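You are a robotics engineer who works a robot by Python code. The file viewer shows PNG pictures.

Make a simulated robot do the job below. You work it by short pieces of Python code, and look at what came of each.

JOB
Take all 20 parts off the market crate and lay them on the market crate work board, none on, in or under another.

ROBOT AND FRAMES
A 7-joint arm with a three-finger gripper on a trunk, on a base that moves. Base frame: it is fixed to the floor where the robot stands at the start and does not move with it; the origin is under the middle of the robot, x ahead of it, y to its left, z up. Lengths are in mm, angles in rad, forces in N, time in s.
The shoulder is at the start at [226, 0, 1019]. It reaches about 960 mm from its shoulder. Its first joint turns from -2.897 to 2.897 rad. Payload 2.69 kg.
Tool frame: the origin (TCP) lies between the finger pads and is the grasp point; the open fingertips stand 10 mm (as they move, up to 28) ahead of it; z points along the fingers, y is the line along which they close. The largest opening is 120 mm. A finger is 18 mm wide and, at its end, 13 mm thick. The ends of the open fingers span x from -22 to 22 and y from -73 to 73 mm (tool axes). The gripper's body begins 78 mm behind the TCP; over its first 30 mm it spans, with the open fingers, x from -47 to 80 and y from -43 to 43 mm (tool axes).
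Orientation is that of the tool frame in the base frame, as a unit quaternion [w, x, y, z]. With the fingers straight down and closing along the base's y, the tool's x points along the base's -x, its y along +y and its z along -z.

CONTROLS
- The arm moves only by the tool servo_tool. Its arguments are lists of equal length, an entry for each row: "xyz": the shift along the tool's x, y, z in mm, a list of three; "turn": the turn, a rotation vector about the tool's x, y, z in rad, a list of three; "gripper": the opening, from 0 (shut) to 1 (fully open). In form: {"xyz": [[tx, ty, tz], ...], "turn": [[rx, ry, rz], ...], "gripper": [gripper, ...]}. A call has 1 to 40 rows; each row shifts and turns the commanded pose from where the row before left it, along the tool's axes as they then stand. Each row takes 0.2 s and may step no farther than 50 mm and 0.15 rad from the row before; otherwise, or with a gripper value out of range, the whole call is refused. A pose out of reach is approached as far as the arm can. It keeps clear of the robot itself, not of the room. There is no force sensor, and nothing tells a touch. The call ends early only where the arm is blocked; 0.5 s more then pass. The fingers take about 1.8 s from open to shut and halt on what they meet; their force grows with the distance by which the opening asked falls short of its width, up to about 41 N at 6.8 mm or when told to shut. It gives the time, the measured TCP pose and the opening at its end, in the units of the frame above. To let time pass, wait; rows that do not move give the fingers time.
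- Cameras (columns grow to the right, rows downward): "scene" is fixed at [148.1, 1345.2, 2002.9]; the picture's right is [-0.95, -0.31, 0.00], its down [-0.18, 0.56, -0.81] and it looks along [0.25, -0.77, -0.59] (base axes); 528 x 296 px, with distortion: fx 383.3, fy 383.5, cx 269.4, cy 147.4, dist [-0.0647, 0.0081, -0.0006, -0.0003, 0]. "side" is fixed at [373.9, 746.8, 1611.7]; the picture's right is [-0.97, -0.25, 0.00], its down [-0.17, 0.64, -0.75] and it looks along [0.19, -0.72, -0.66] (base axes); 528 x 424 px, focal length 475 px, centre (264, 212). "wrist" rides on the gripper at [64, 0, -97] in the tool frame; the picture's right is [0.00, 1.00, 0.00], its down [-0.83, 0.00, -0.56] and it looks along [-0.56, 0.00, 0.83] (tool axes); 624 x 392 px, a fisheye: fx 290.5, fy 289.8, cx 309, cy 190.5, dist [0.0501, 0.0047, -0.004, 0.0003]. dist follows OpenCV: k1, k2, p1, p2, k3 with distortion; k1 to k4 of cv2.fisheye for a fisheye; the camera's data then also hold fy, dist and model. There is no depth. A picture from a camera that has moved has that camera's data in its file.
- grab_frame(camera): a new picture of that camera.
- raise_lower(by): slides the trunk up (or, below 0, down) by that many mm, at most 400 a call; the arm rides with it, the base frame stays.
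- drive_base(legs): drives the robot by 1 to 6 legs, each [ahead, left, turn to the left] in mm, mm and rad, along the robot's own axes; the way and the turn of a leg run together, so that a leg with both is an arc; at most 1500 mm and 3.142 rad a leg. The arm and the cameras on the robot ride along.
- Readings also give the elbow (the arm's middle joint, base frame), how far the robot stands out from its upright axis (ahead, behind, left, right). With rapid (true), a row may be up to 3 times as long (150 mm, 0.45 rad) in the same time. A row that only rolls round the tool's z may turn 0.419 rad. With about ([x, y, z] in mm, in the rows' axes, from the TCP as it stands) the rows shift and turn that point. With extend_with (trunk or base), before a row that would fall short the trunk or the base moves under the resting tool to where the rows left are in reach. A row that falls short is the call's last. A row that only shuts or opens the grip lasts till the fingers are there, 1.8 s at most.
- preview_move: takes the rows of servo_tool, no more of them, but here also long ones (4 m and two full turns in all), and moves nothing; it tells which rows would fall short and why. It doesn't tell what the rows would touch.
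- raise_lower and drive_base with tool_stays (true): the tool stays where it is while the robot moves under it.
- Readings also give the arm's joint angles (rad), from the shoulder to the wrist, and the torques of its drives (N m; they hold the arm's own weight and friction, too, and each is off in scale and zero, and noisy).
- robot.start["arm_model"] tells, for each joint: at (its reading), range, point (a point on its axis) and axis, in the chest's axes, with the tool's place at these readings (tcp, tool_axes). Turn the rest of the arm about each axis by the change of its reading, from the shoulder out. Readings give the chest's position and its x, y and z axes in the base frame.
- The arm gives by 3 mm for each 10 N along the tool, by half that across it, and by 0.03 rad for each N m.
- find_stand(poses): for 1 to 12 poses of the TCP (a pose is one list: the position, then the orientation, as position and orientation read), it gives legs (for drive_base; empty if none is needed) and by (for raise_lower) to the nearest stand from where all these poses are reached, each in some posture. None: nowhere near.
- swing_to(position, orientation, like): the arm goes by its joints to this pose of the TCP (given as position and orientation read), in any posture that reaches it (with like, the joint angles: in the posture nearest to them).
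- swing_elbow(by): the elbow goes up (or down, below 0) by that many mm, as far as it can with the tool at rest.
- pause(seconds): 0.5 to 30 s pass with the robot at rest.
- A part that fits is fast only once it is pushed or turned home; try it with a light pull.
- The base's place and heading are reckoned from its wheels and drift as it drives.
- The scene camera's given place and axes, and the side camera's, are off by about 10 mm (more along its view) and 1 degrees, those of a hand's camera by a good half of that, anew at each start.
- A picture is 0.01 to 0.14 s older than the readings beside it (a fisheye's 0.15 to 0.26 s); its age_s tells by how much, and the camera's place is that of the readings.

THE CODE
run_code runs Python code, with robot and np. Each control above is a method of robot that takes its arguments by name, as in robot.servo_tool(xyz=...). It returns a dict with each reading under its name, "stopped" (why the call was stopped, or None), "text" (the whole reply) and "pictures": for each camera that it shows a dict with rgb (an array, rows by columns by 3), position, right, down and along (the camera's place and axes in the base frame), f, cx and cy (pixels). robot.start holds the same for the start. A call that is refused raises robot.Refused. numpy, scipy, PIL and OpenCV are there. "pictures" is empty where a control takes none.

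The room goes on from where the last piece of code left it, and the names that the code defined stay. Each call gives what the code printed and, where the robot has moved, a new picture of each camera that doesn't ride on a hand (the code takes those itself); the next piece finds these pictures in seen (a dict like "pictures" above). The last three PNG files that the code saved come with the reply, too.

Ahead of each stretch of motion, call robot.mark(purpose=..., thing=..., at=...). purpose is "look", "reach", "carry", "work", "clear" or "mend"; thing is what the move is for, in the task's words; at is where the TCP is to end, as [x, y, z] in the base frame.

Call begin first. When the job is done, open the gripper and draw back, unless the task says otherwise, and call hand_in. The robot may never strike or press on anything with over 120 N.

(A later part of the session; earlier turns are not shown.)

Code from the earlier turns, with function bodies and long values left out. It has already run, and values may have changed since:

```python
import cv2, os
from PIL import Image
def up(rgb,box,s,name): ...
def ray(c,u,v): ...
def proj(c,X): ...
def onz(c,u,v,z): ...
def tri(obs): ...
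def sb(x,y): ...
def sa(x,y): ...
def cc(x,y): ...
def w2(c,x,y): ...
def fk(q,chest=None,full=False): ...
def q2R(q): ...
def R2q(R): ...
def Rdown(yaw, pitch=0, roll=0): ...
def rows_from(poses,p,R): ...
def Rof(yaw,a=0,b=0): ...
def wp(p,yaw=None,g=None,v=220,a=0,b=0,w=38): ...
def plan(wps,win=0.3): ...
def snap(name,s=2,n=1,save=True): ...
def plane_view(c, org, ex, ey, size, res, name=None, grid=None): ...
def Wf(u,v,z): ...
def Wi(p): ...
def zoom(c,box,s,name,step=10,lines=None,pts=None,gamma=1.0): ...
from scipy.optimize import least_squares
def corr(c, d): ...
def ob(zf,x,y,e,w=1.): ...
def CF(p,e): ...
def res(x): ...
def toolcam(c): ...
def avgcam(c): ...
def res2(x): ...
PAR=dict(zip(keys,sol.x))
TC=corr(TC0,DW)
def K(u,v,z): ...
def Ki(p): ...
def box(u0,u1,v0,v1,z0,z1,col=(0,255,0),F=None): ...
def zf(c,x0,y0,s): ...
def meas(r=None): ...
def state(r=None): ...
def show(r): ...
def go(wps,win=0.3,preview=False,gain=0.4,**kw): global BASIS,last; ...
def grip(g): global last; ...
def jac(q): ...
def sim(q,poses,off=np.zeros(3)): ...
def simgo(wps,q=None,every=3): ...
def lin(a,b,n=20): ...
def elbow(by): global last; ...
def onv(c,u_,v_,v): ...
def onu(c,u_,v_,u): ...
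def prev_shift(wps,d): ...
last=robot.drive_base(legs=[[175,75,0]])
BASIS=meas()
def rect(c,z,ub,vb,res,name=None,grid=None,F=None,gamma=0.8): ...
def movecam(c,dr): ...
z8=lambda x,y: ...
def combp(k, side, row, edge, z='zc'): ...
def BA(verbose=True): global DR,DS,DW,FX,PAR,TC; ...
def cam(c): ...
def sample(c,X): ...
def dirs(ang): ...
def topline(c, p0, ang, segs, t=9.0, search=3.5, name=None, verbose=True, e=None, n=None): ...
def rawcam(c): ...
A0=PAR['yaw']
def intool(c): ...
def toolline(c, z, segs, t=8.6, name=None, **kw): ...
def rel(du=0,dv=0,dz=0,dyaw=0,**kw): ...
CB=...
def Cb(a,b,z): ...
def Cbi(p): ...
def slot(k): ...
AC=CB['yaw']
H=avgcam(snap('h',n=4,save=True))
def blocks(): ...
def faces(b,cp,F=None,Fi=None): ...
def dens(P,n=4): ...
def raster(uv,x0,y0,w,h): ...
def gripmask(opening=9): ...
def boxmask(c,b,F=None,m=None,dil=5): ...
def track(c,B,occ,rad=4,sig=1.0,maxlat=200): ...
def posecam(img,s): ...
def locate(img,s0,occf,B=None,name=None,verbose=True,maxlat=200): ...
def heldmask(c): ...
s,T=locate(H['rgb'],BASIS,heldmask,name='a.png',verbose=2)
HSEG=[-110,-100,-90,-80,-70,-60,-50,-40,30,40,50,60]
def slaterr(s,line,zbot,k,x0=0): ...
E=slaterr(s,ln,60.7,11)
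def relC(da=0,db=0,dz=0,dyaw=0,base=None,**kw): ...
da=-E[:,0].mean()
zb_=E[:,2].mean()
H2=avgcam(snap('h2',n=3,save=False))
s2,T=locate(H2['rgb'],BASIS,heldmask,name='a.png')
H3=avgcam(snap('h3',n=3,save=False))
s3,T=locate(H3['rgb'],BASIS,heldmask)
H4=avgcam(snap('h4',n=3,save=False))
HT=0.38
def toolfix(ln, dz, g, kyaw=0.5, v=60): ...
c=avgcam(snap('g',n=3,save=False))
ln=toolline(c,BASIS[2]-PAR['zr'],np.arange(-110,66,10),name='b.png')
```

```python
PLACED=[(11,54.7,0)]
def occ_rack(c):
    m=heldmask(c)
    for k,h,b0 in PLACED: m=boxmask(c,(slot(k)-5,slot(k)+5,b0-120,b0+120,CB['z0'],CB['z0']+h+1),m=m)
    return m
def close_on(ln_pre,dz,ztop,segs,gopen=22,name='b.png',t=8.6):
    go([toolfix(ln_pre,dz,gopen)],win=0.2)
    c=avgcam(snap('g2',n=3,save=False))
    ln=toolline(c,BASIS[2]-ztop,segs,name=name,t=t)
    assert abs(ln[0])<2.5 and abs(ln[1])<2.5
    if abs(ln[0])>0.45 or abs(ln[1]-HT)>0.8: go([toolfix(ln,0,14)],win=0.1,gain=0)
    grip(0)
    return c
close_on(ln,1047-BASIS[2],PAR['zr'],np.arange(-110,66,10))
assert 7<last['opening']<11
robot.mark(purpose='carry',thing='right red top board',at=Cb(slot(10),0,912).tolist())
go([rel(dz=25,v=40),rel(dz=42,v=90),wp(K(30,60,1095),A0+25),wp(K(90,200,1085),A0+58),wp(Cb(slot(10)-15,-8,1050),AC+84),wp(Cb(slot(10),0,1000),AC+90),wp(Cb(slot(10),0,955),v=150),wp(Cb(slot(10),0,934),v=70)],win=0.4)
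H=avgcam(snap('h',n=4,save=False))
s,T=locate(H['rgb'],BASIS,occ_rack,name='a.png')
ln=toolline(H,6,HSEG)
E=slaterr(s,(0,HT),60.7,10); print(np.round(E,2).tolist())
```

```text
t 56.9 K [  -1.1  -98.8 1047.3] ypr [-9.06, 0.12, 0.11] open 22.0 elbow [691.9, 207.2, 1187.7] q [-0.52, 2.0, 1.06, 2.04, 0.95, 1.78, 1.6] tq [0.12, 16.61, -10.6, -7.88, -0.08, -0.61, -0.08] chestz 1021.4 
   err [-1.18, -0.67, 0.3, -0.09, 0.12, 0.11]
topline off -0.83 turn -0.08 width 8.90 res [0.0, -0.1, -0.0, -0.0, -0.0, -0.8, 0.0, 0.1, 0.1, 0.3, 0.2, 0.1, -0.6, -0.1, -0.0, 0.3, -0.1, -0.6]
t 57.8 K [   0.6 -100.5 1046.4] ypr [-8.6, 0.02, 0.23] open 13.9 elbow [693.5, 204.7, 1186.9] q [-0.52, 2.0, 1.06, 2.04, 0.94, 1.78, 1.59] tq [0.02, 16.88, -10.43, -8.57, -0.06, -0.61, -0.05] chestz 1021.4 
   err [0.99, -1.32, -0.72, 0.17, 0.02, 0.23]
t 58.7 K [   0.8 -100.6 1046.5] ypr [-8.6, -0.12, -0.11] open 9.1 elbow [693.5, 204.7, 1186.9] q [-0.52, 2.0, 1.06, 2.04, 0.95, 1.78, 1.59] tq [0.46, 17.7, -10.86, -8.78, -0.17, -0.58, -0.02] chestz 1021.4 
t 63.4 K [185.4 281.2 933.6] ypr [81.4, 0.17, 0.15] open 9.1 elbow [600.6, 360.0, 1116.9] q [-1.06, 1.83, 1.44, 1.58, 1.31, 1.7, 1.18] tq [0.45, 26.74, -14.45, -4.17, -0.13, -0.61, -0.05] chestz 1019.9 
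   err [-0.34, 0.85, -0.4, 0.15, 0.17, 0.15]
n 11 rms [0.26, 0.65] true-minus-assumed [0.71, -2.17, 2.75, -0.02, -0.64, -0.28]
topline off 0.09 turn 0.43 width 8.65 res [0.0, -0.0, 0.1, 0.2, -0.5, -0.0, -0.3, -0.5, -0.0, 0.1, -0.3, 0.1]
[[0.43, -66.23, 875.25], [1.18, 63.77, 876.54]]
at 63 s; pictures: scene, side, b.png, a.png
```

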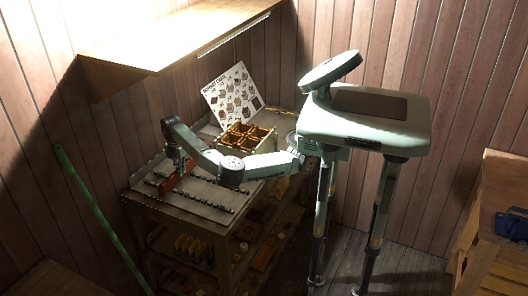

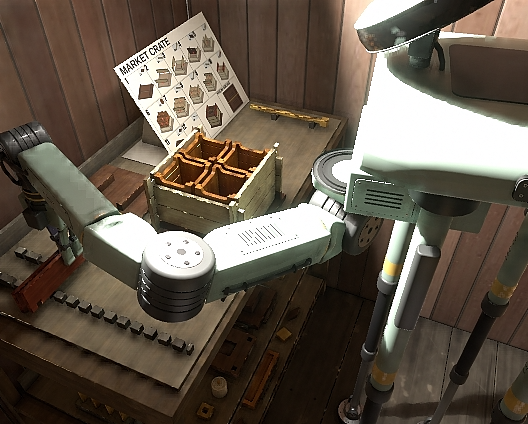

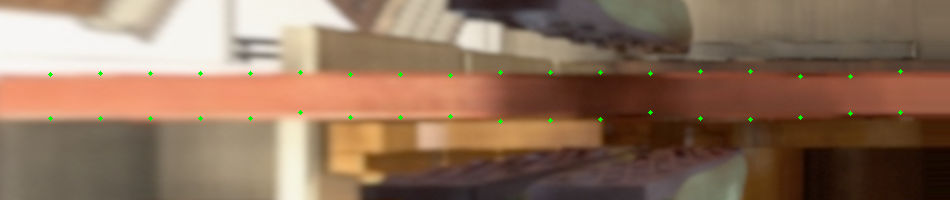

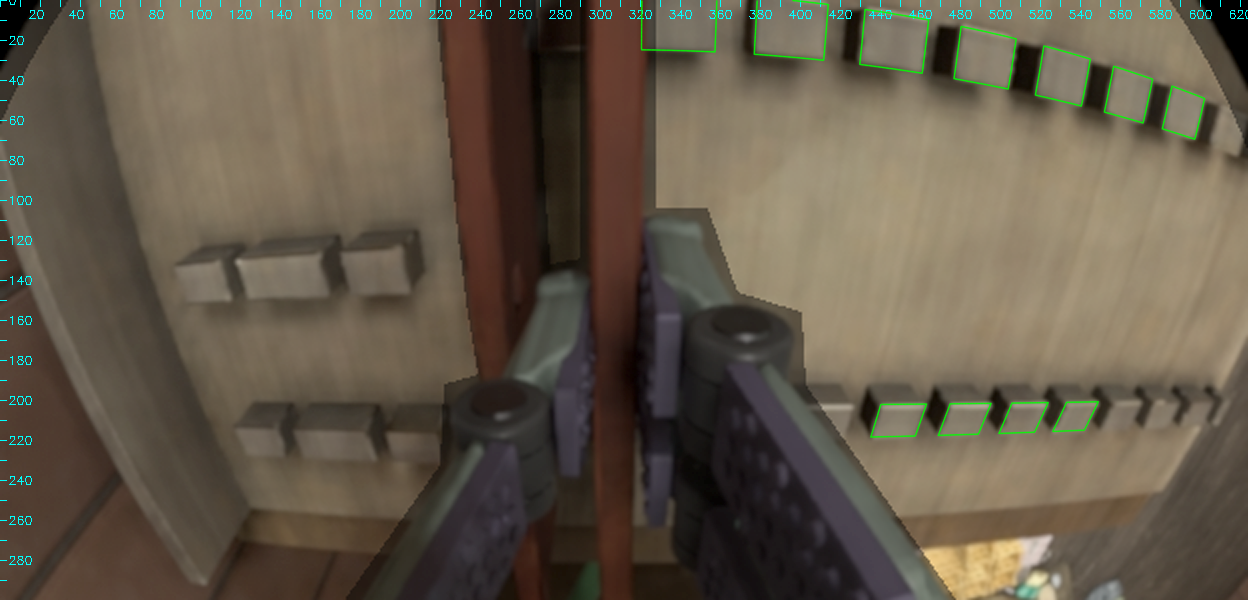

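```python
def seat(E,k,zbot,line=(0,HT),x0=0,occ=None,aim=0.15):
    da=aim-E[:,0].mean(); zb_=E[:,2].mean()
    dy=np.degrees((E[1,0]-E[0,0])/(E[1,1]-E[0,1])); dy=0 if abs(dy)<0.35 else dy*0.7
    go([relC(da=da,dyaw=dy,dz=-3,v=20),relC(da=da,dyaw=dy,dz=CB['zc']-4-zb_,v=25),relC(da=da,dyaw=dy,dz=852.6-zb_,v=30)],win=0.2,gain=0)
    c=avgcam(snap('h3',n=3,save=False))
    s,T=locate(c['rgb'],BASIS,occ or occ_rack); E2=slaterr(s,line,zbot,k,x0); print('seated',np.round(E2,2).tolist())
    Image.fromarray(cv2.resize(np.hstack([H['rgb'][:,200:420],c['rgb'][:,200:420]]),None,fx=2.5,fy=2.5,interpolation=cv2.INTER_CUBIC)).save('seat.png')
    return E2
E2=seat(E,10,60.7)
```

```text
t 64.9 K [184.9 280.2 914.2] ypr [81.4, 0.16, -0.01] open 9.1 elbow [598.5, 364.0, 1108.6] q [-1.07, 1.8, 1.47, 1.6, 1.34, 1.67, 1.17] tq [0.39, 23.38, -9.92, -3.48, -0.16, -0.6, 0.07] chestz 1020.1 
   err [-0.1, -0.48, 3.66, 0.09, 0.09, -0.07]
n 11 rms [0.67, 0.39] true-minus-assumed [0.6, -1.79, 4.52, 0.18, -0.74, -0.58]
seated [[0.2, -65.72, 853.6], [0.53, 64.27, 855.14]]
at 65 s; pictures: scene, side, seat.png
```

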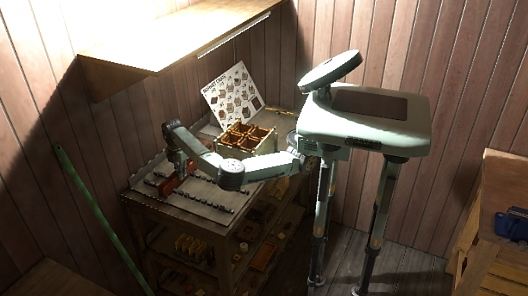

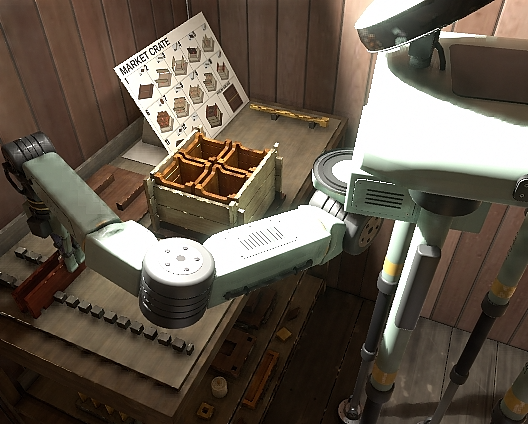

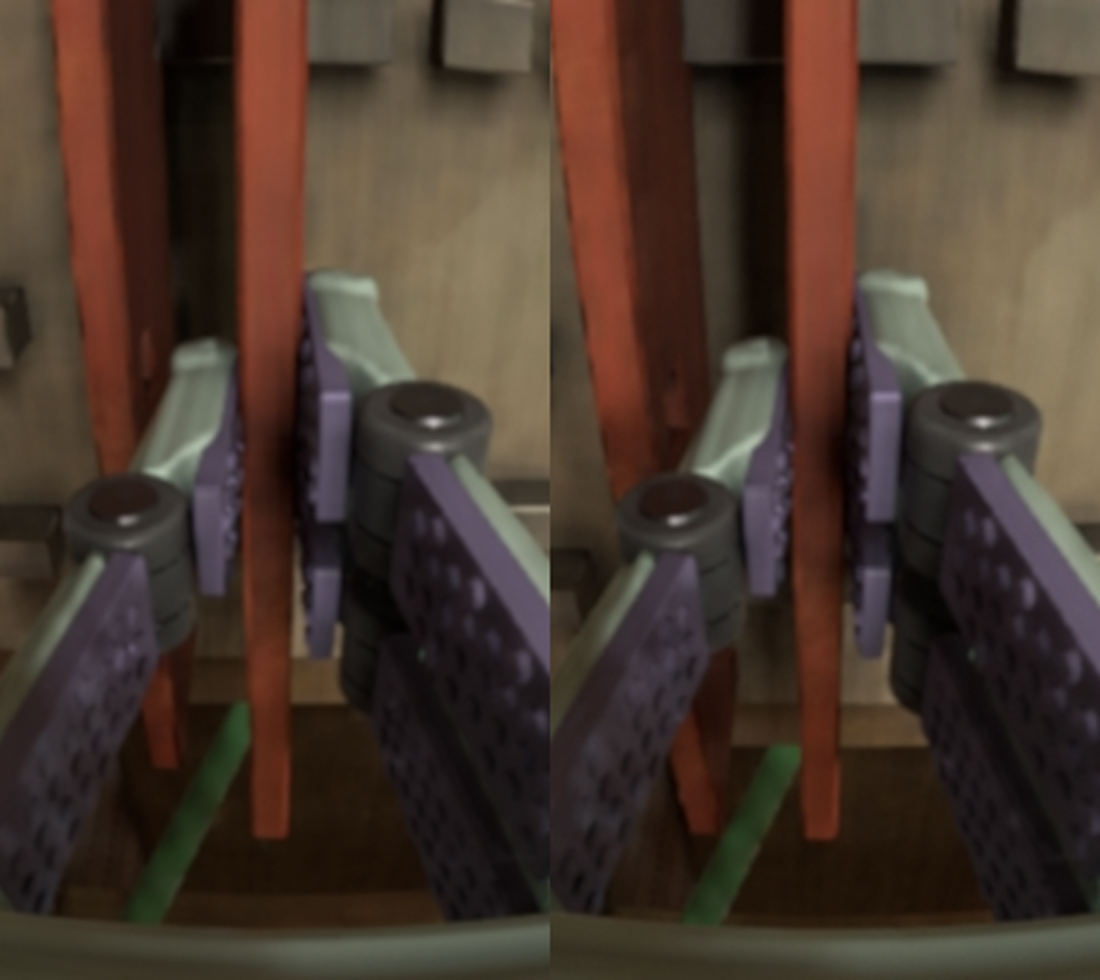

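```python
robot.mark(purpose='clear',thing='right red top board',at=(BASIS[:3]+[0,0,40]).tolist())
grip(18); PLACED.append((10,54.7,0))
robot.mark(purpose='reach',thing='front top slat',at=K(-98.7,-48.5,1023.5).tolist())
BASIS[2]+=1
W=[relC(dz=45,v=130),wp(Cb(90,-50,1040),A0+90,22),wp(K(0,90,1065)),wp(K(-98.7,-48.5,1062)),wp(K(-98.7,-48.5,1046),v=80)]
go(W,preview=True)
go(W,win=0.4)
c=avgcam(snap('g',n=4,save=True))
ln=toolline(c,BASIS[2]-PAR['zg'],np.arange(-130,41,10),name='b.png')
```

```text
t 66.0 K [185.6 279.3 909.4] ypr [81.4, 0.16, -0.01] open 18.3 elbow [598.1, 363.2, 1105.4] q [-1.07, 1.8, 1.47, 1.61, 1.34, 1.66, 1.16] tq [0.33, 27.17, -13.51, -4.63, -0.08, -0.55, -0.09] chestz 1019.8 
16 rows every row is in reach
t 69.5 K [ -98.3  -49.1 1043.4] ypr [80.92, 0.07, -0.09] open 21.3 elbow [645.3, 271.5, 1197.6] q [-0.76, 2.02, 0.83, 2.32, 0.74, 1.73, -0.08] tq [-0.24, 12.59, -8.31, -10.79, -0.26, -0.6, -0.06] chestz 1020.4 
   err [0.44, -0.61, -2.6, 0.19, 0.07, -0.09]
topline off -3.16 turn 0.01 width 9.30 res [-0.1, -0.2, 0.0, 0.1, -0.1, 0.0, 0.1, -0.0, -0.1, 0.1, 0.1, 0.2, 0.0, 0.1, -0.2, -0.7, -0.7, -0.6]
at 70 s; pictures: scene, side, g.png, b.png
```

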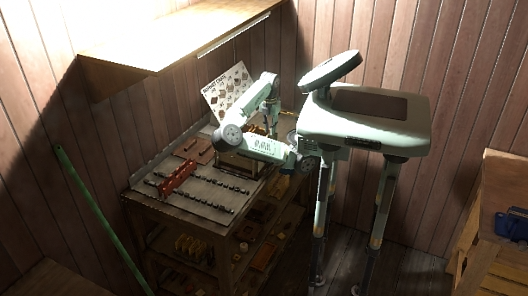

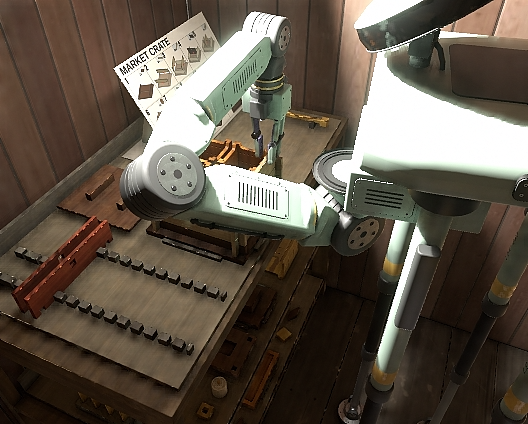

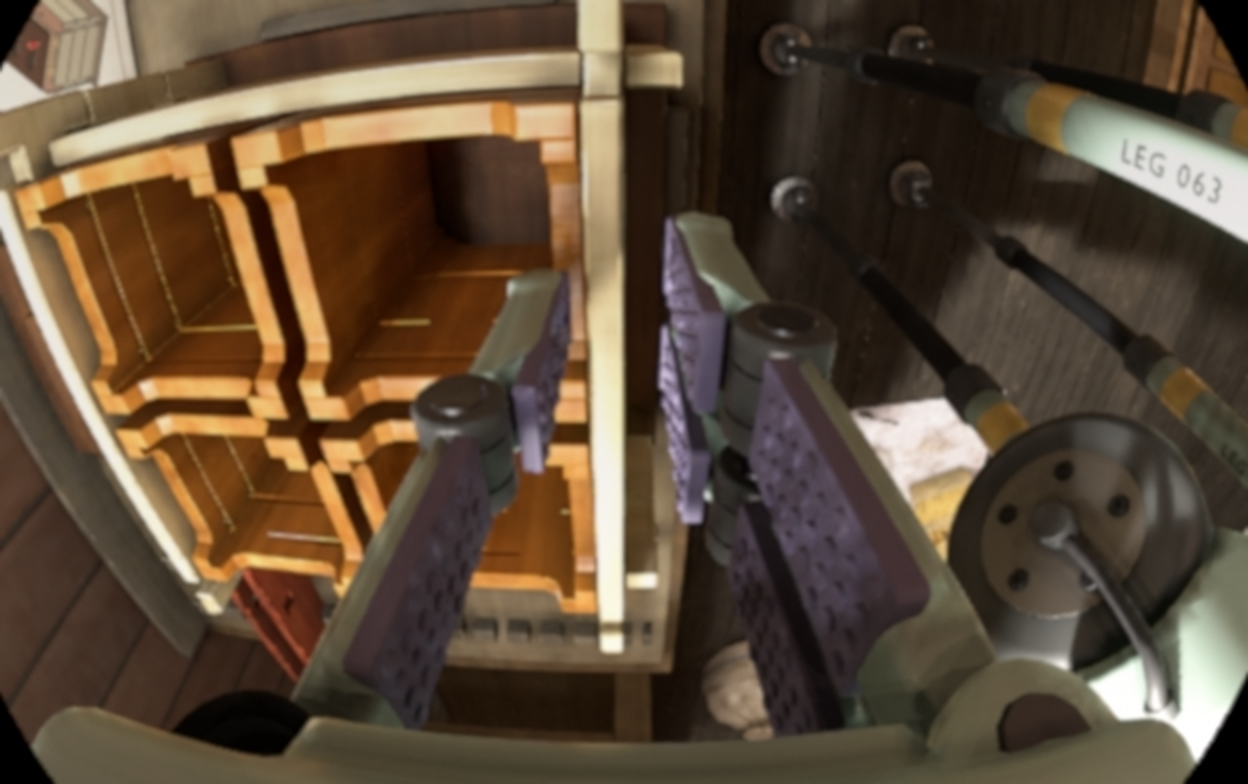

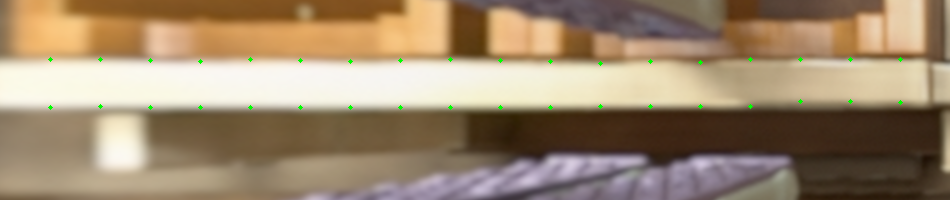

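```python
G1=c
p=PAR; L=[]
for su in (-1,1):
    for sv in (-1,1):
        L+=box(su*p['gi'],su*p['go'],sv*p['gi'],sv*p['go'],p['zp'],p['zp'])[:4]
L+=box(-p['Ug']-4.5,-p['Ug']+4.5,-p['Lg'],p['Lg'],p['zg'],p['zg'],col=(255,0,0))[:4]
zg1=zoom(G1,(0,10,350,335),4,'a.png',gamma=0.9)
zoom(rawcam(G1),(0,10,350,335),3,'b.png',gamma=0.9,lines=L)
```

```text
at 70 s; pictures: a.png, b.png
```

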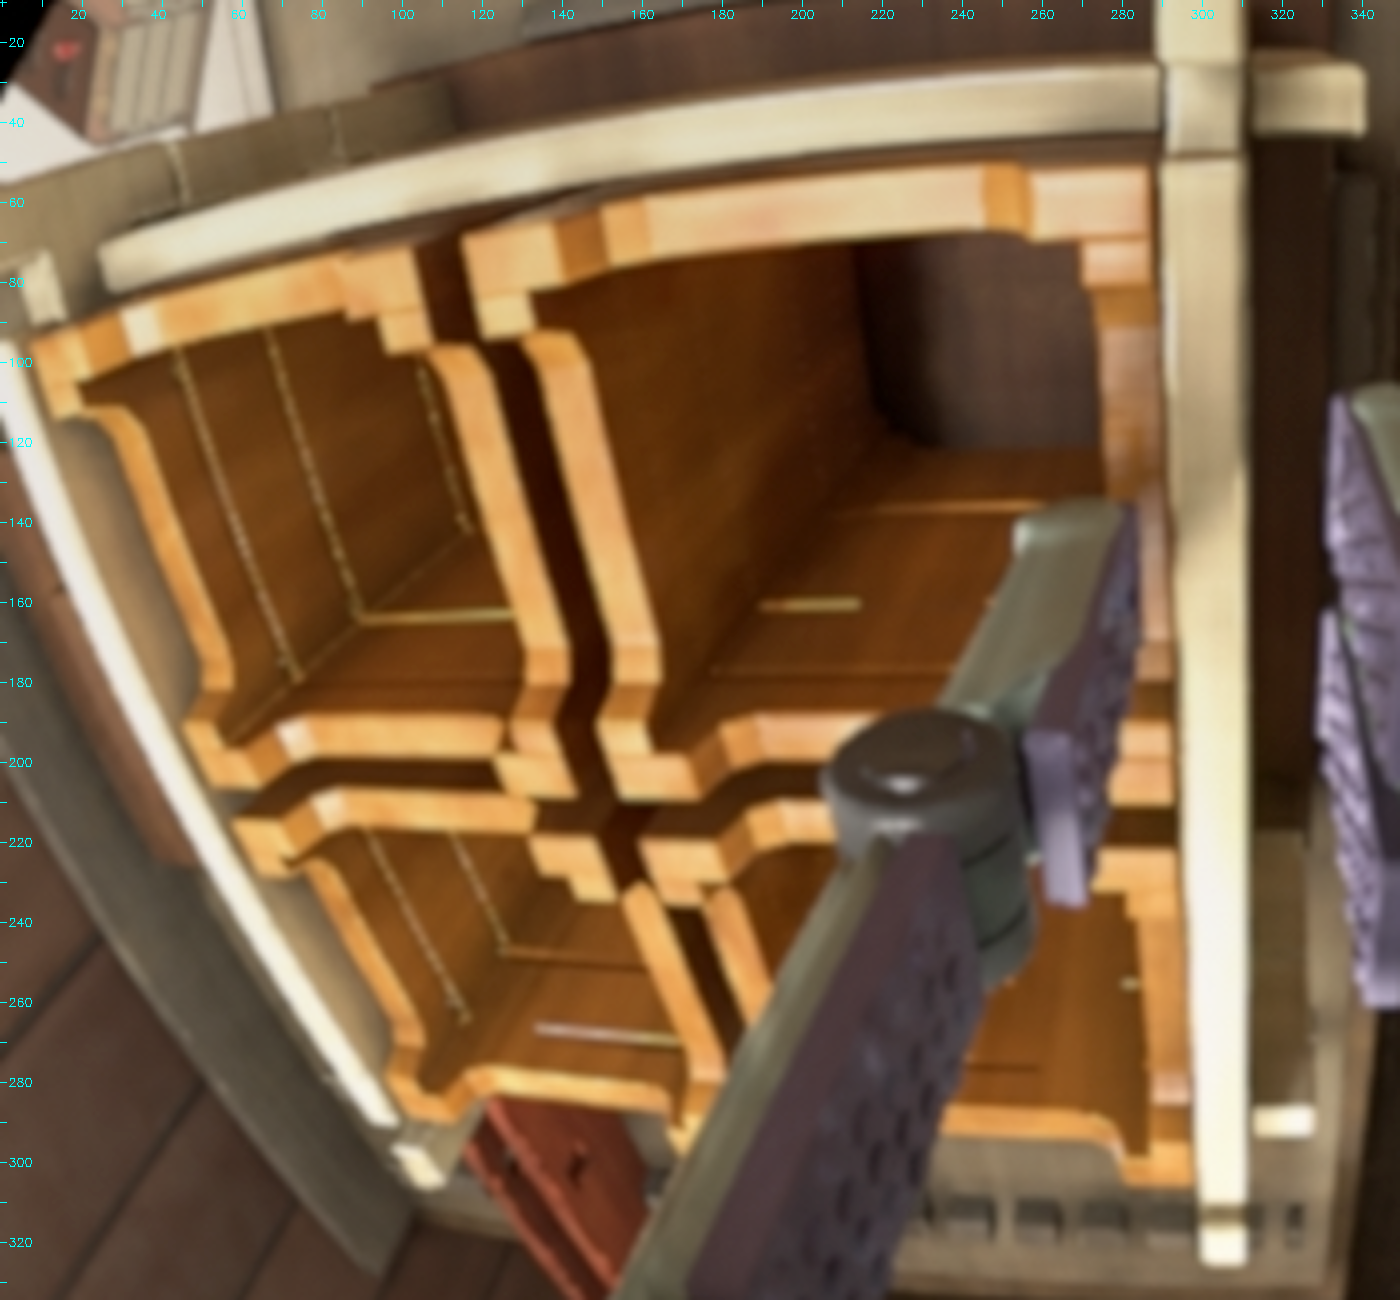

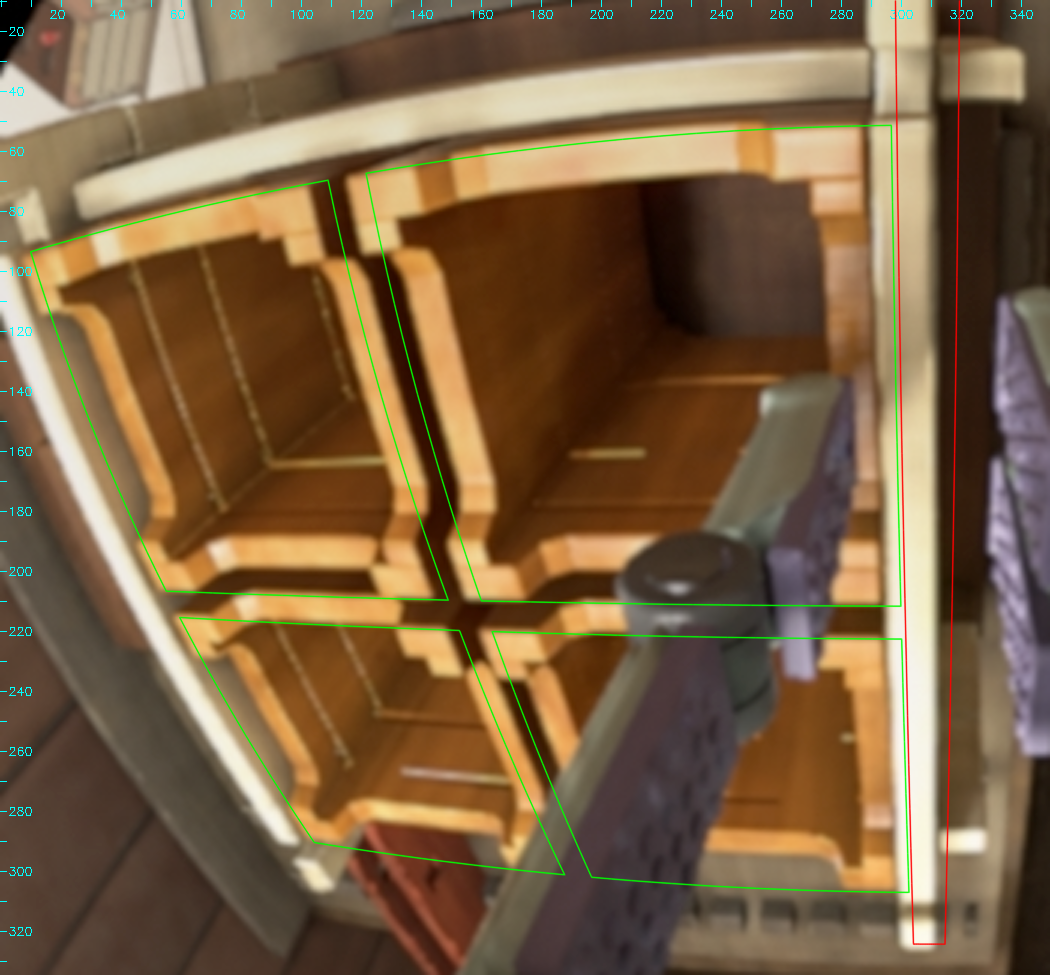

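```python
def pnp(c,picks,s0,F=None,pri=(4,4,3,1,.5,.5)):
    F=F or K
    X=np.array([F(*eval(e,{},PAR)) for _,e in picks]); UV=np.array([o[1:] for o,_ in picks]); s0=np.array(s0[:6])
    f=lambda x: np.r_[((proj(posecam(c['rgb'],x),X)-UV)/0.8).ravel(),(x-s0)/pri]
    sol=least_squares(f,s0,loss='soft_l1'); s=sol.x
    print('res',np.round(proj(posecam(c['rgb'],s),X)-UV,1).tolist()); print('true-minus-assumed',np.round(np.r_[Ki(s[:3])-Ki(s0[:3]),s[3:]-s0[3:]],2).tolist(),'true K',Ki(s[:3]))
    return s
pk=[(1148,168,'-go,-go,zp'),(463,238,'-gi,-go,zp'),(413,248,'gi,-go,zp'),(30,343,'go,-go,zp'),(215,787,'go,-gi,zp'),(230,820,'go,gi,zp'),(578,798,'gi,-gi,zp'),(620,800,'-gi,-gi,zp'),(592,838,'gi,gi,zp'),(640,843,'-gi,gi,zp'),(1172,805,'-go,-gi,zp'),(1174,851,'-go,gi,zp'),(1194,1186,'-go,go,zp'),(1202,1265,'-Ug+t/2,Lg,zg'),(1247,1265,'-Ug-t/2,Lg,zg')]
s=pnp(G1,[(zg1(x,y),e) for x,y,e in pk],BASIS)
c=posecam(G1['rgb'],s)
for nm,uv in [('tan top inner',(850,147)),('tan top outer',(850,80))]: print(nm,onv(c,*zg1(*uv)[1:],-93.6 if 'inner' in nm else -102.6))
print('tan end',onv(c,*zg1(1367,134)[1:],-93.6),onv(c,*zg1(1363,63)[1:],-102.6))
print('scallop',onv(c,*zg1(850,713)[1:],-12.7),onv(c,*zg1(400,716)[1:],-12.7),onv(c,*zg1(400,757)[1:],-4.2),onv(c,*zg1(420,792)[1:],4.2))
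print('far tan top',onv(c,*zg1(1285,1107)[1:],93.6),onv(c,*zg1(1285,1136)[1:],102.6))
print('notch',Ki(onz(c,*zg1(1200,158)[1:],1005.5)),Ki(onz(c,*zg1(1200,62)[1:],1005.5)))
for uv in [(281,135),(284,170),(333,110),(329,194)]:
    o_,d=ray(TC,*uv); y=np.sign(uv[0]-308)*21.3/2; x={135:9,170:-9,110:22,194:-22}[uv[1]]; print(o_+d*(x-o_[0])/d[0])
```

```text
res [[-0.2, -0.4], [-0.1, -0.1], [0.2, -0.3], [0.6, -0.2], [-0.6, 0.2], [0.2, 0.7], [0.0, 0.4], [0.3, 0.1], [0.4, 0.4], [-1.0, -0.5], [0.2, 0.6], [0.3, 0.1], [-0.1, 1.0], [-0.0, -1.5], [-1.0, -1.4]]
true-minus-assumed [-4.55, 0.23, -0.07, -0.31, 0.1, -0.33] true K [-103.1  -48.5 1044.9]
tan top inner [-39.6 -93.6 945.2]
tan top outer [  17.6 -102.6  769.7]
tan end [-122.   -93.6  958.2] [-131.  -102.6  850.4]
scallop [-42.  -12.7 990.6] [ 47.1 -12.7 991.1] [ 50.7  -4.2 991.8] [ 50.2   4.2 991.1]
far tan top [-112.    93.6  981.2] [-112.2  102.6  982.3]
notch [ -99.3  -94.3 1005.5] [ -99.4 -104.9 1005.5]
[  9.  -12.3  28.2]
[ -9.  -11.7  27.9]
[22.  10.4 24.1]
[-22.   10.2  26.6]
at 70 s; pictures: none, as the robot has not moved
```

```python
GS=np.arange(-130,31,10)
close_on(ln,1023-BASIS[2],PAR['zg'],GS,gopen=20,t=9.2)
assert 7<last['opening']<11
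ZT=BASIS[2]-PAR['zg']; print('top below TCP',ZT)
G2=avgcam(snap('g3',n=3,save=False))
robot.mark(purpose='carry',thing='front top slat',at=Cb(slot(9),-48.5,919).tolist())
go([rel(dz=30,v=35)],gain=0.2)
G3=avgcam(snap('g4',n=3,save=False))
ln=toolline(G3,ZT,[-150,-130,-120,-110,-100,-90,-80,-70,-60,-50,30,40],t=9.2)
Image.fromarray(cv2.resize(np.hstack([G2['rgb'][:,100:400],G3['rgb'][:,100:400]]),None,fx=2,fy=2,interpolation=cv2.INTER_CUBIC)).save('a.png')
```

```text
t 70.4 K [ -95.3  -50.  1022.5] ypr [80.92, 0.15, -0.17] open 21.3 elbow [650.2, 273.2, 1189.4] q [-0.76, 2.0, 0.87, 2.36, 0.78, 1.69, -0.08] tq [0.21, 13.02, -6.05, -9.99, 0.07, -0.52, -0.05] chestz 1021.2 
   err [0.09, -1.3, -0.5, -0.07, 0.15, -0.17]
topline off -1.24 turn -0.23 width 8.90 res [0.2, -0.1, -0.2, 0.1, -0.1, -0.0, 0.1, 0.1, -0.1, -0.0, 0.1, -0.1, 0.2, 0.1, -0.1, -0.1, 0.5]
t 71.2 K [ -93.9  -49.1 1023. ] ypr [81.4, 0.06, -0.25] open 14.1 elbow [647.9, 274.6, 1192.4] q [-0.76, 2.0, 0.87, 2.36, 0.78, 1.69, -0.08] tq [0.59, 13.68, -7.08, -9.3, -0.47, -0.71, -0.07] chestz 1021.1 
   err [0.19, 0.15, 0.2, 0.14, 0.06, -0.25]
t 71.9 K [ -94.1  -49.1 1022.5] ypr [81.4, 0.06, -0.25] open 9.2 elbow [647.1, 272.4, 1187.6] q [-0.76, 2.0, 0.87, 2.36, 0.78, 1.69, -0.08] tq [0.58, 12.94, -6.41, -10.43, -0.01, -0.55, -0.11] chestz 1021.1 
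top below TCP 17.260730250844517
t 73.5 K [ -94.1  -48.5 1051.9] ypr [81.4, 0.07, -0.09] open 9.2 elbow [644.1, 270.6, 1198.9] q [-0.76, 2.02, 0.82, 2.29, 0.73, 1.74, -0.07] tq [0.36, 14.34, -8.22, -11.41, -0.19, -0.53, 0.04] chestz 1021.1 
   err [-0.01, 0.72, -0.9, 0.14, 0.07, -0.09]
topline off -0.33 turn 0.28 width 9.40 res [-0.0, 0.1, 0.0, 0.0, 0.1, -0.1, -0.2, 0.0, 0.1, -0.0, -0.1, 0.3]
at 74 s; pictures: scene, side, b.png, a.png
```

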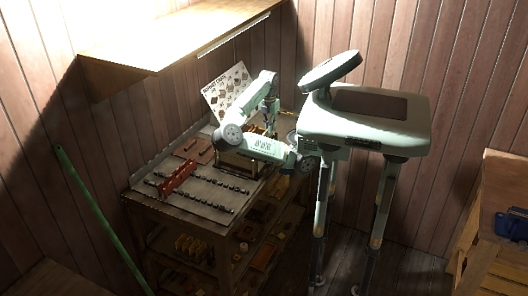

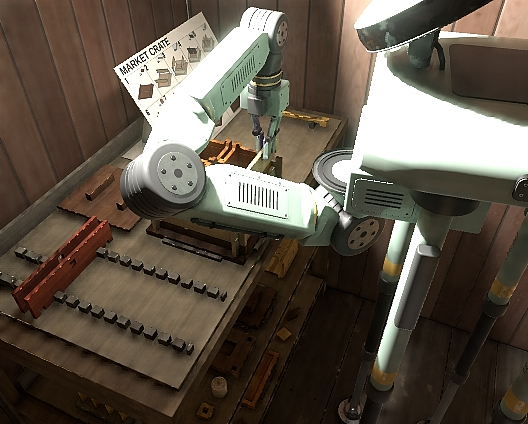

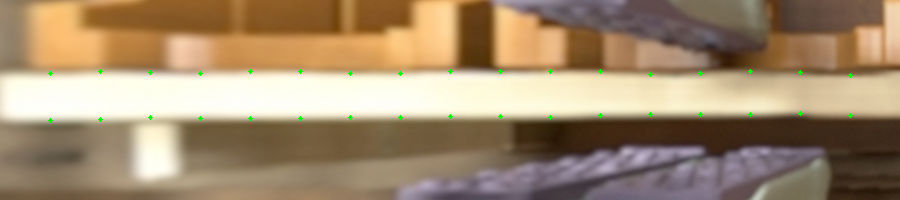

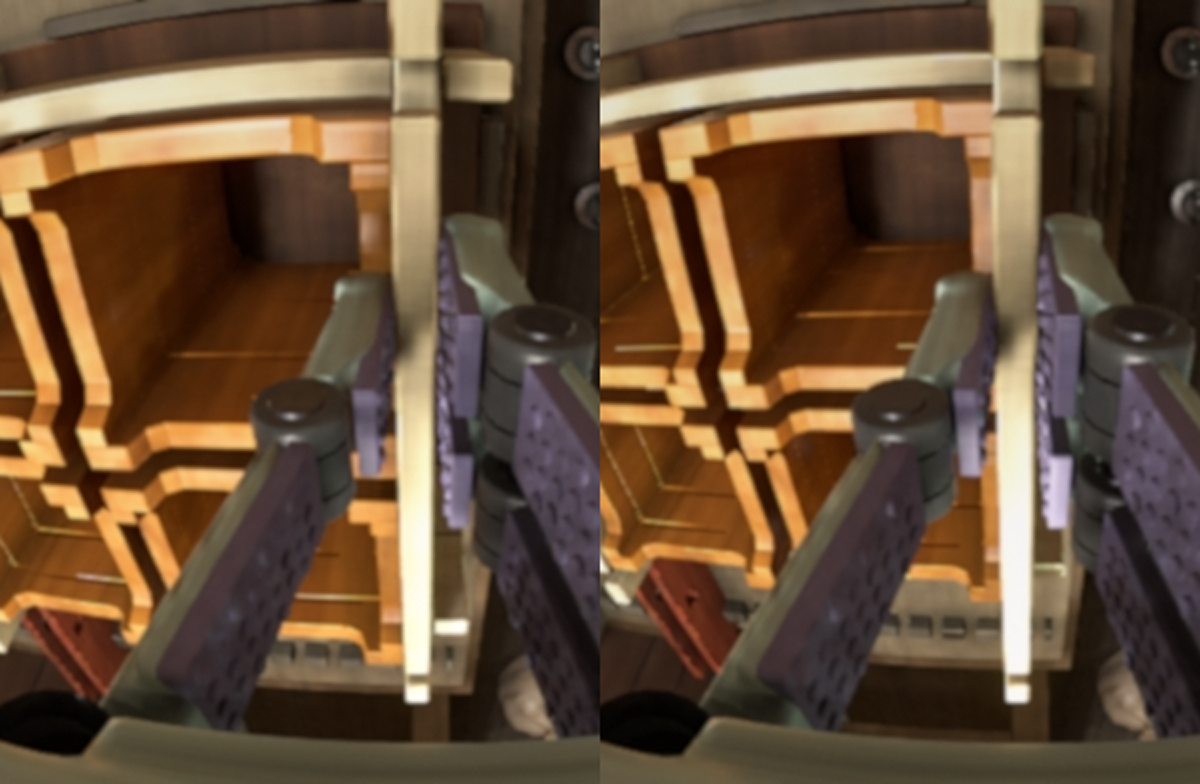

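```python
ZB=ZT+48.6
go([rel(dz=30,du=-2,v=70),wp(K(-60,90,1090),AC+90),wp(Cb(slot(9)-50,-50,1075)),wp(Cb(slot(9),-48.5,1020)),wp(Cb(slot(9),-48.5,960),v=150),wp(Cb(slot(9),-48.5,874+ZB),v=70)],win=0.4)
H=avgcam(snap('h',n=4,save=False))
s,T=locate(H['rgb'],BASIS,occ_rack,name='a.png')
ln=toolline(H,ZT,[-150,-130,-120,-110,-100,-90,-80,-70,-60,-50,30,40],t=9.2)
E=slaterr(s,(-0.1,0.35),ZB,9,-48.5); print(np.round(E,2).tolist())
```

```text
t 77.4 K [156.4 231.6 937.7] ypr [81.49, -0.15, 0.17] open 9.2 elbow [596.8, 364.7, 1103.9] q [-1.08, 1.78, 1.35, 1.75, 1.32, 1.74, 1.0] tq [0.36, 24.34, -13.81, -4.24, -0.21, -0.61, -0.16] chestz 1020.6 
   err [0.23, 0.01, -2.16, 0.24, -0.15, 0.17]
n 10 rms [0.18, 0.23] true-minus-assumed [0.48, -1.86, 1.09, 0.1, -0.66, 0.06]
topline off -0.06 turn 0.01 width 8.90 res [-0.3, -0.0, -0.1, -0.1, -0.0, 0.1, 0.1, 0.1, 0.1, 0.1, -0.0, -0.1]
[[0.48, -66.03, 874.02], [0.82, 63.96, 875.65]]
at 77 s; pictures: scene, side, a.png
```

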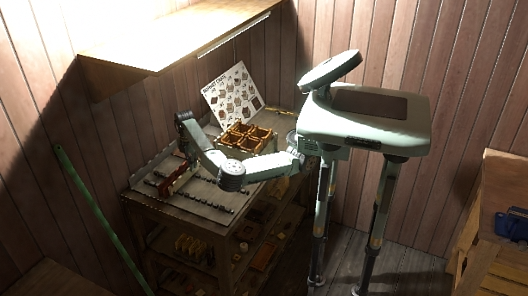

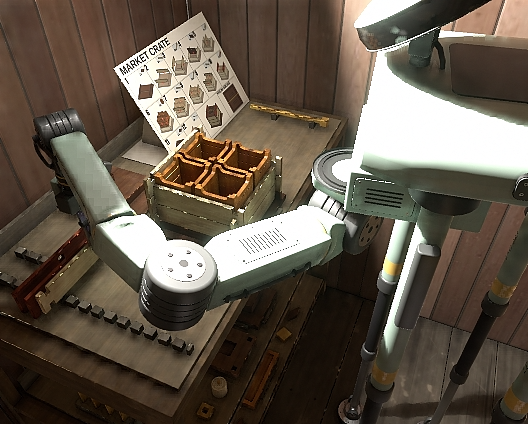

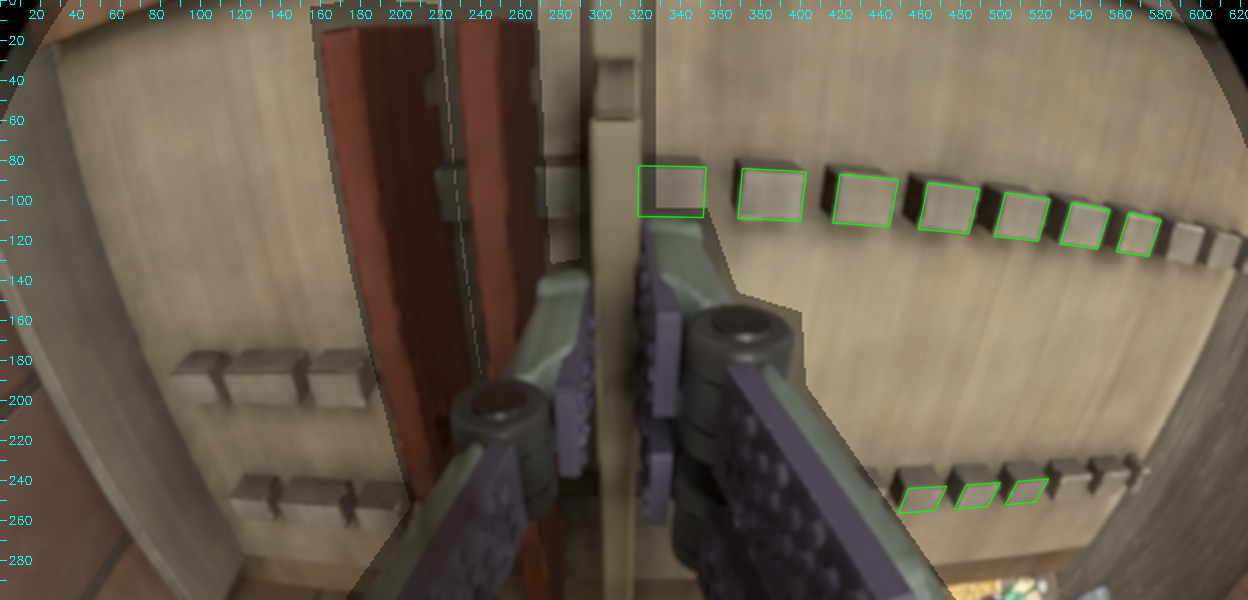

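```python
def seat(E,k,zbot,line=(0,HT),x0=0,occ=None,aim=0.15,zend=852.6):
    da=aim-E[:,0].mean(); zb_=0.7*(BASIS[2]-zbot)+0.3*(E[:,2].mean()-1.7)
    dy=np.degrees((E[1,0]-E[0,0])/(E[1,1]-E[0,1])); dy=0 if abs(dy)<0.35 else dy*0.7
    da+=np.radians(dy)*(E[:,1].mean()-Cbi(BASIS[:3])[1])
    go([relC(da=da,dyaw=dy,dz=-2,v=15),relC(da=da,dyaw=dy,dz=CB['zc']-4-zb_,v=25),relC(da=da,dyaw=dy,dz=zend-zb_,v=30)],win=0.2,gain=0)
    c=avgcam(snap('h3',n=3,save=False))
    s,T=locate(c['rgb'],BASIS,occ or occ_rack); E2=slaterr(s,line,zbot,k,x0); print('seated',np.round(E2,2).tolist())
    Image.fromarray(cv2.resize(np.hstack([H['rgb'][:,200:420],c['rgb'][:,200:420]]),None,fx=2.5,fy=2.5,interpolation=cv2.INTER_CUBIC)).save('seat.png')
    return E2
E=slaterr(s,(-0.1,0.22),ZB,9,-48.5)
E2=seat(E,9,ZB,(-0.1,0.22),-48.5)
```

```text
t 78.9 K [155.4 231.5 918.8] ypr [81.4, -0.24, 0.1] open 9.2 elbow [594.2, 368.2, 1091.5] q [-1.09, 1.76, 1.38, 1.78, 1.35, 1.72, 1.0] tq [0.03, 23.41, -14.0, -4.42, -0.1, -0.54, -0.07] chestz 1020.6 
   err [-0.47, -0.06, 0.34, 0.06, -0.18, 0.03]
n 9 rms [0.15, 0.35] true-minus-assumed [-0.07, -0.84, 0.99, 0.26, -0.56, 0.11]
seated [[-0.43, -65.13, 853.42], [-0.73, 64.86, 854.81]]
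at 79 s; pictures: scene, side, seat.png
```

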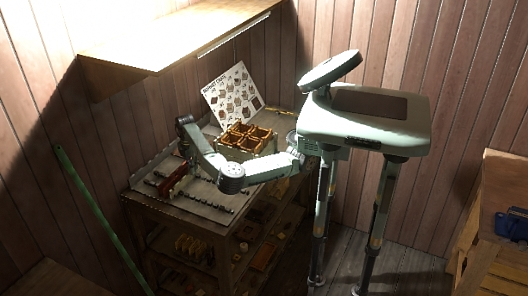

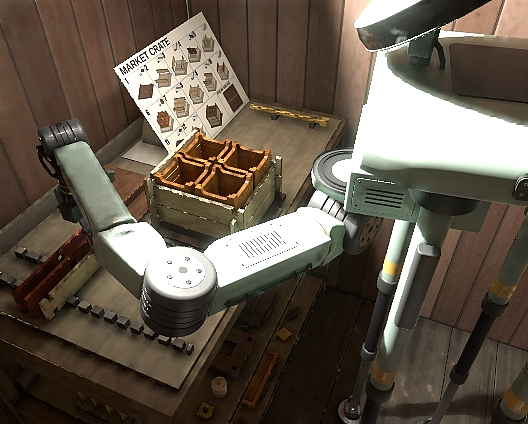

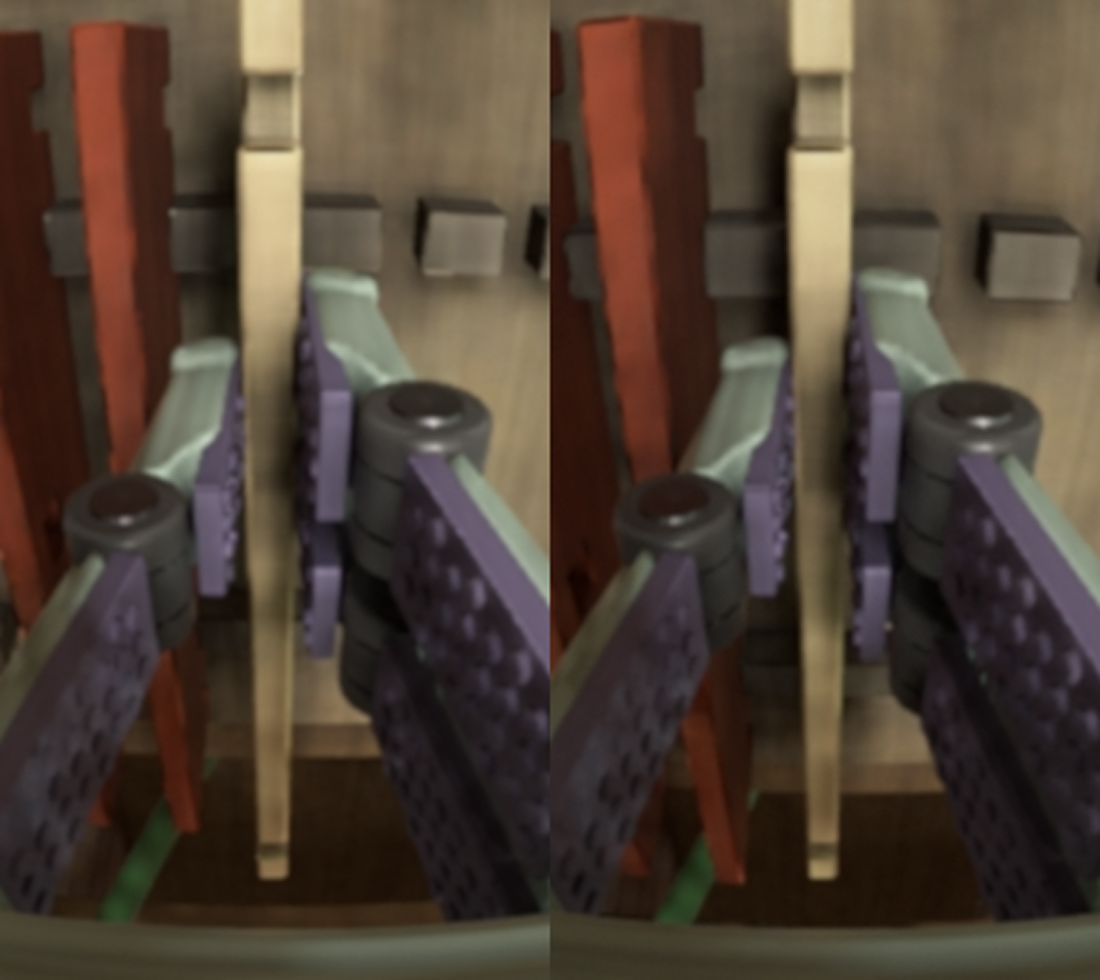

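```python
sG=pnp(G1,[(zg1(x,y),e) for x,y,e in pk],np.r_[K(-103.1,-48.5,1044.9),80.5,0,0]); c=posecam(G1['rgb'],sG)
print('floor',onv(c,*zg1(1020,448)[1:],-12.7),onu(c,*zg1(860,330)[1:],-12.7))
robot.mark(purpose='clear',thing='front top slat',at=(BASIS[:3]+[0,0,40]).tolist())
grip(18); PLACED.append((9,48.6,0))
robot.mark(purpose='reach',thing='front right basket',at=K(-85,-48.7,994).tolist())
W=[relC(dz=45,v=130),wp(Cb(60,-70,1050),A0+90.4,24),wp(K(0,90,1062)),wp(K(-85,-48.7,1058)),wp(K(-85,-48.7,1036),v=80)]
go(W,win=0.4)
G1=avgcam(snap('g',n=4,save=True))
ln=toolline(G1,BASIS[2]-992,[-18,-12,-6,0,6,12,18],t=8.5,name='b.png')
```

```text
res [[-0.2, -0.4], [-0.1, -0.1], [0.2, -0.3], [0.6, -0.1], [-0.5, 0.2], [0.2, 0.7], [0.0, 0.4], [0.3, 0.1], [0.4, 0.4], [-1.0, -0.5], [0.2, 0.6], [0.3, 0.1], [-0.0, 1.0], [-0.0, -1.5], [-1.0, -1.4]]
true-minus-assumed [0.01, 0.0, -0.02, -0.01, 0.13, -0.37] true K [-103.1  -48.5 1044.9]
floor [-48.1 -12.7 869.4] [-12.7 -45.5 873.5]
t 79.4 K [155.3 231.6 918.8] ypr [81.4, -0.07, 0.09] open 18.0 elbow [594.2, 368.2, 1091.5] q [-1.09, 1.76, 1.38, 1.78, 1.35, 1.72, 1.0] tq [0.6, 25.27, -13.81, -4.5, -0.16, -0.6, -0.09] chestz 1020.6 
t 82.9 K [ -86.7  -46.3 1034.8] ypr [80.92, 0.09, 0.07] open 24.0 elbow [653.5, 271.4, 1183.7] q [-0.74, 1.98, 0.86, 2.32, 0.78, 1.74, -0.08] tq [1.18, 14.35, -8.56, -10.91, -0.29, -0.51, 0.01] chestz 1020.9 
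   err [-1.66, 2.4, -1.2, -0.21, 0.09, 0.07]
topline off -1.60 turn -0.15 width 8.30 res [0.0, 0.0, -0.0, -0.0, -0.0, 0.0, -0.0]
at 83 s; pictures: scene, side, g.png, b.png
```

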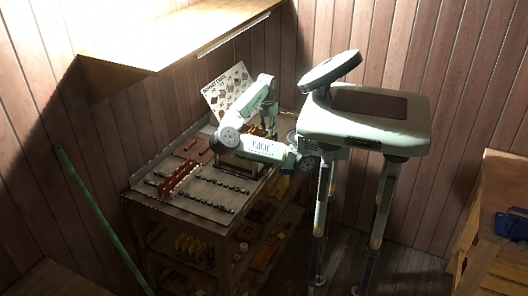

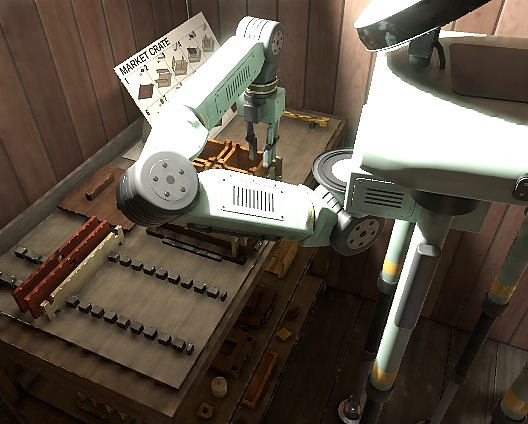

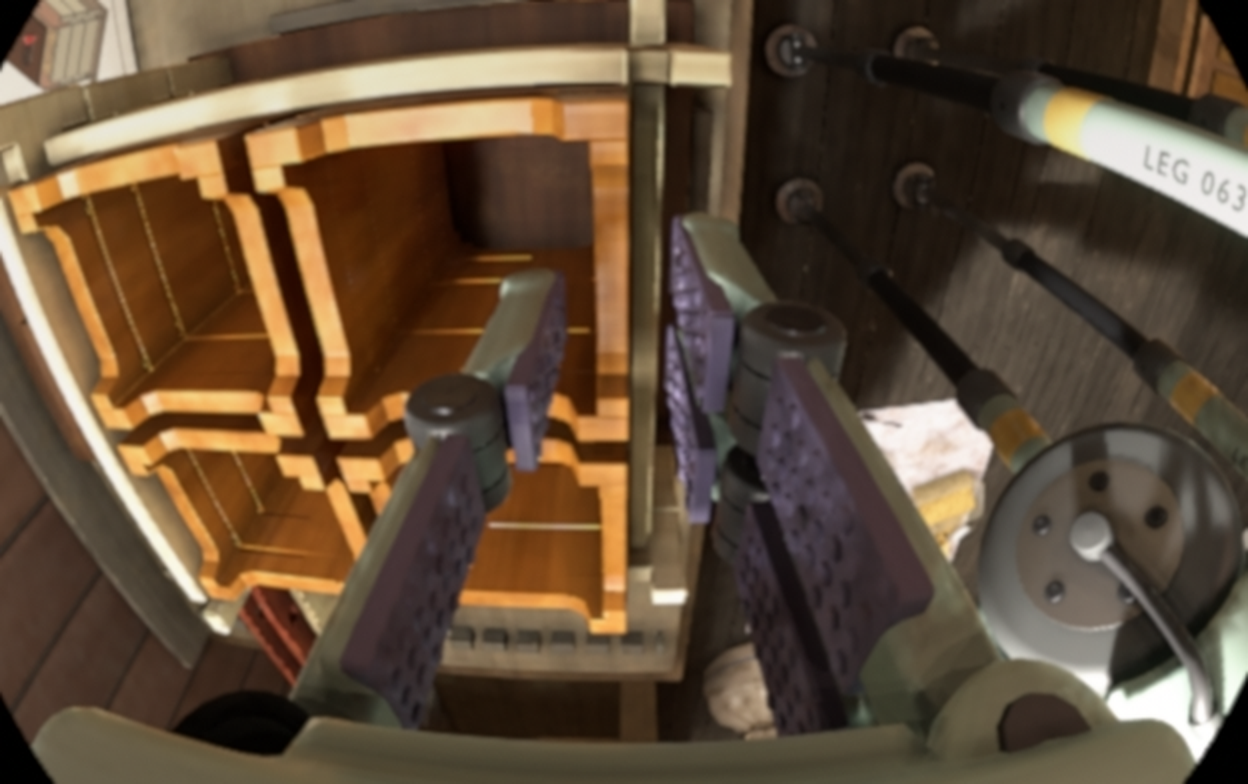

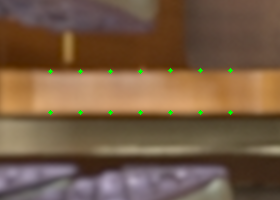

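```python
BSEG=[-18,-12,-6,0,6,12,18]
def wallline(c,zt,name=None):
    # the dipped rim gives the offset; rim and the two corner posts together give the turn
    a=toolline(c,zt,BSEG,t=8.5,name=name); return (a[0],a[1],a[2])
ln=(ln[0],HT,0)
go([toolfix(ln,994-BASIS[2],21)],win=0.2)
G2=avgcam(snap('g2',n=3,save=False))
ln=wallline(G2,BASIS[2]-992,'b.png')
zoom(G2,(60,0,420,360),3,'a.png')
```

```text
t 84.2 K [-84.7 -47.9 995.7] ypr [80.92, 0.09, 0.07] open 20.8 elbow [659.5, 274.7, 1168.8] q [-0.74, 1.94, 0.95, 2.4, 0.86, 1.68, -0.08] tq [0.7, 14.47, -7.69, -9.54, -0.02, -0.59, -0.03] chestz 1020.7 
   err [-0.61, -0.17, 1.7, -0.13, 0.09, 0.07]
topline off 1.59 turn 0.25 width 8.00 res [-0.1, 0.0, 0.1, 0.0, 0.0, 0.0, -0.1]
at 84 s; pictures: scene, side, b.png, a.png
```

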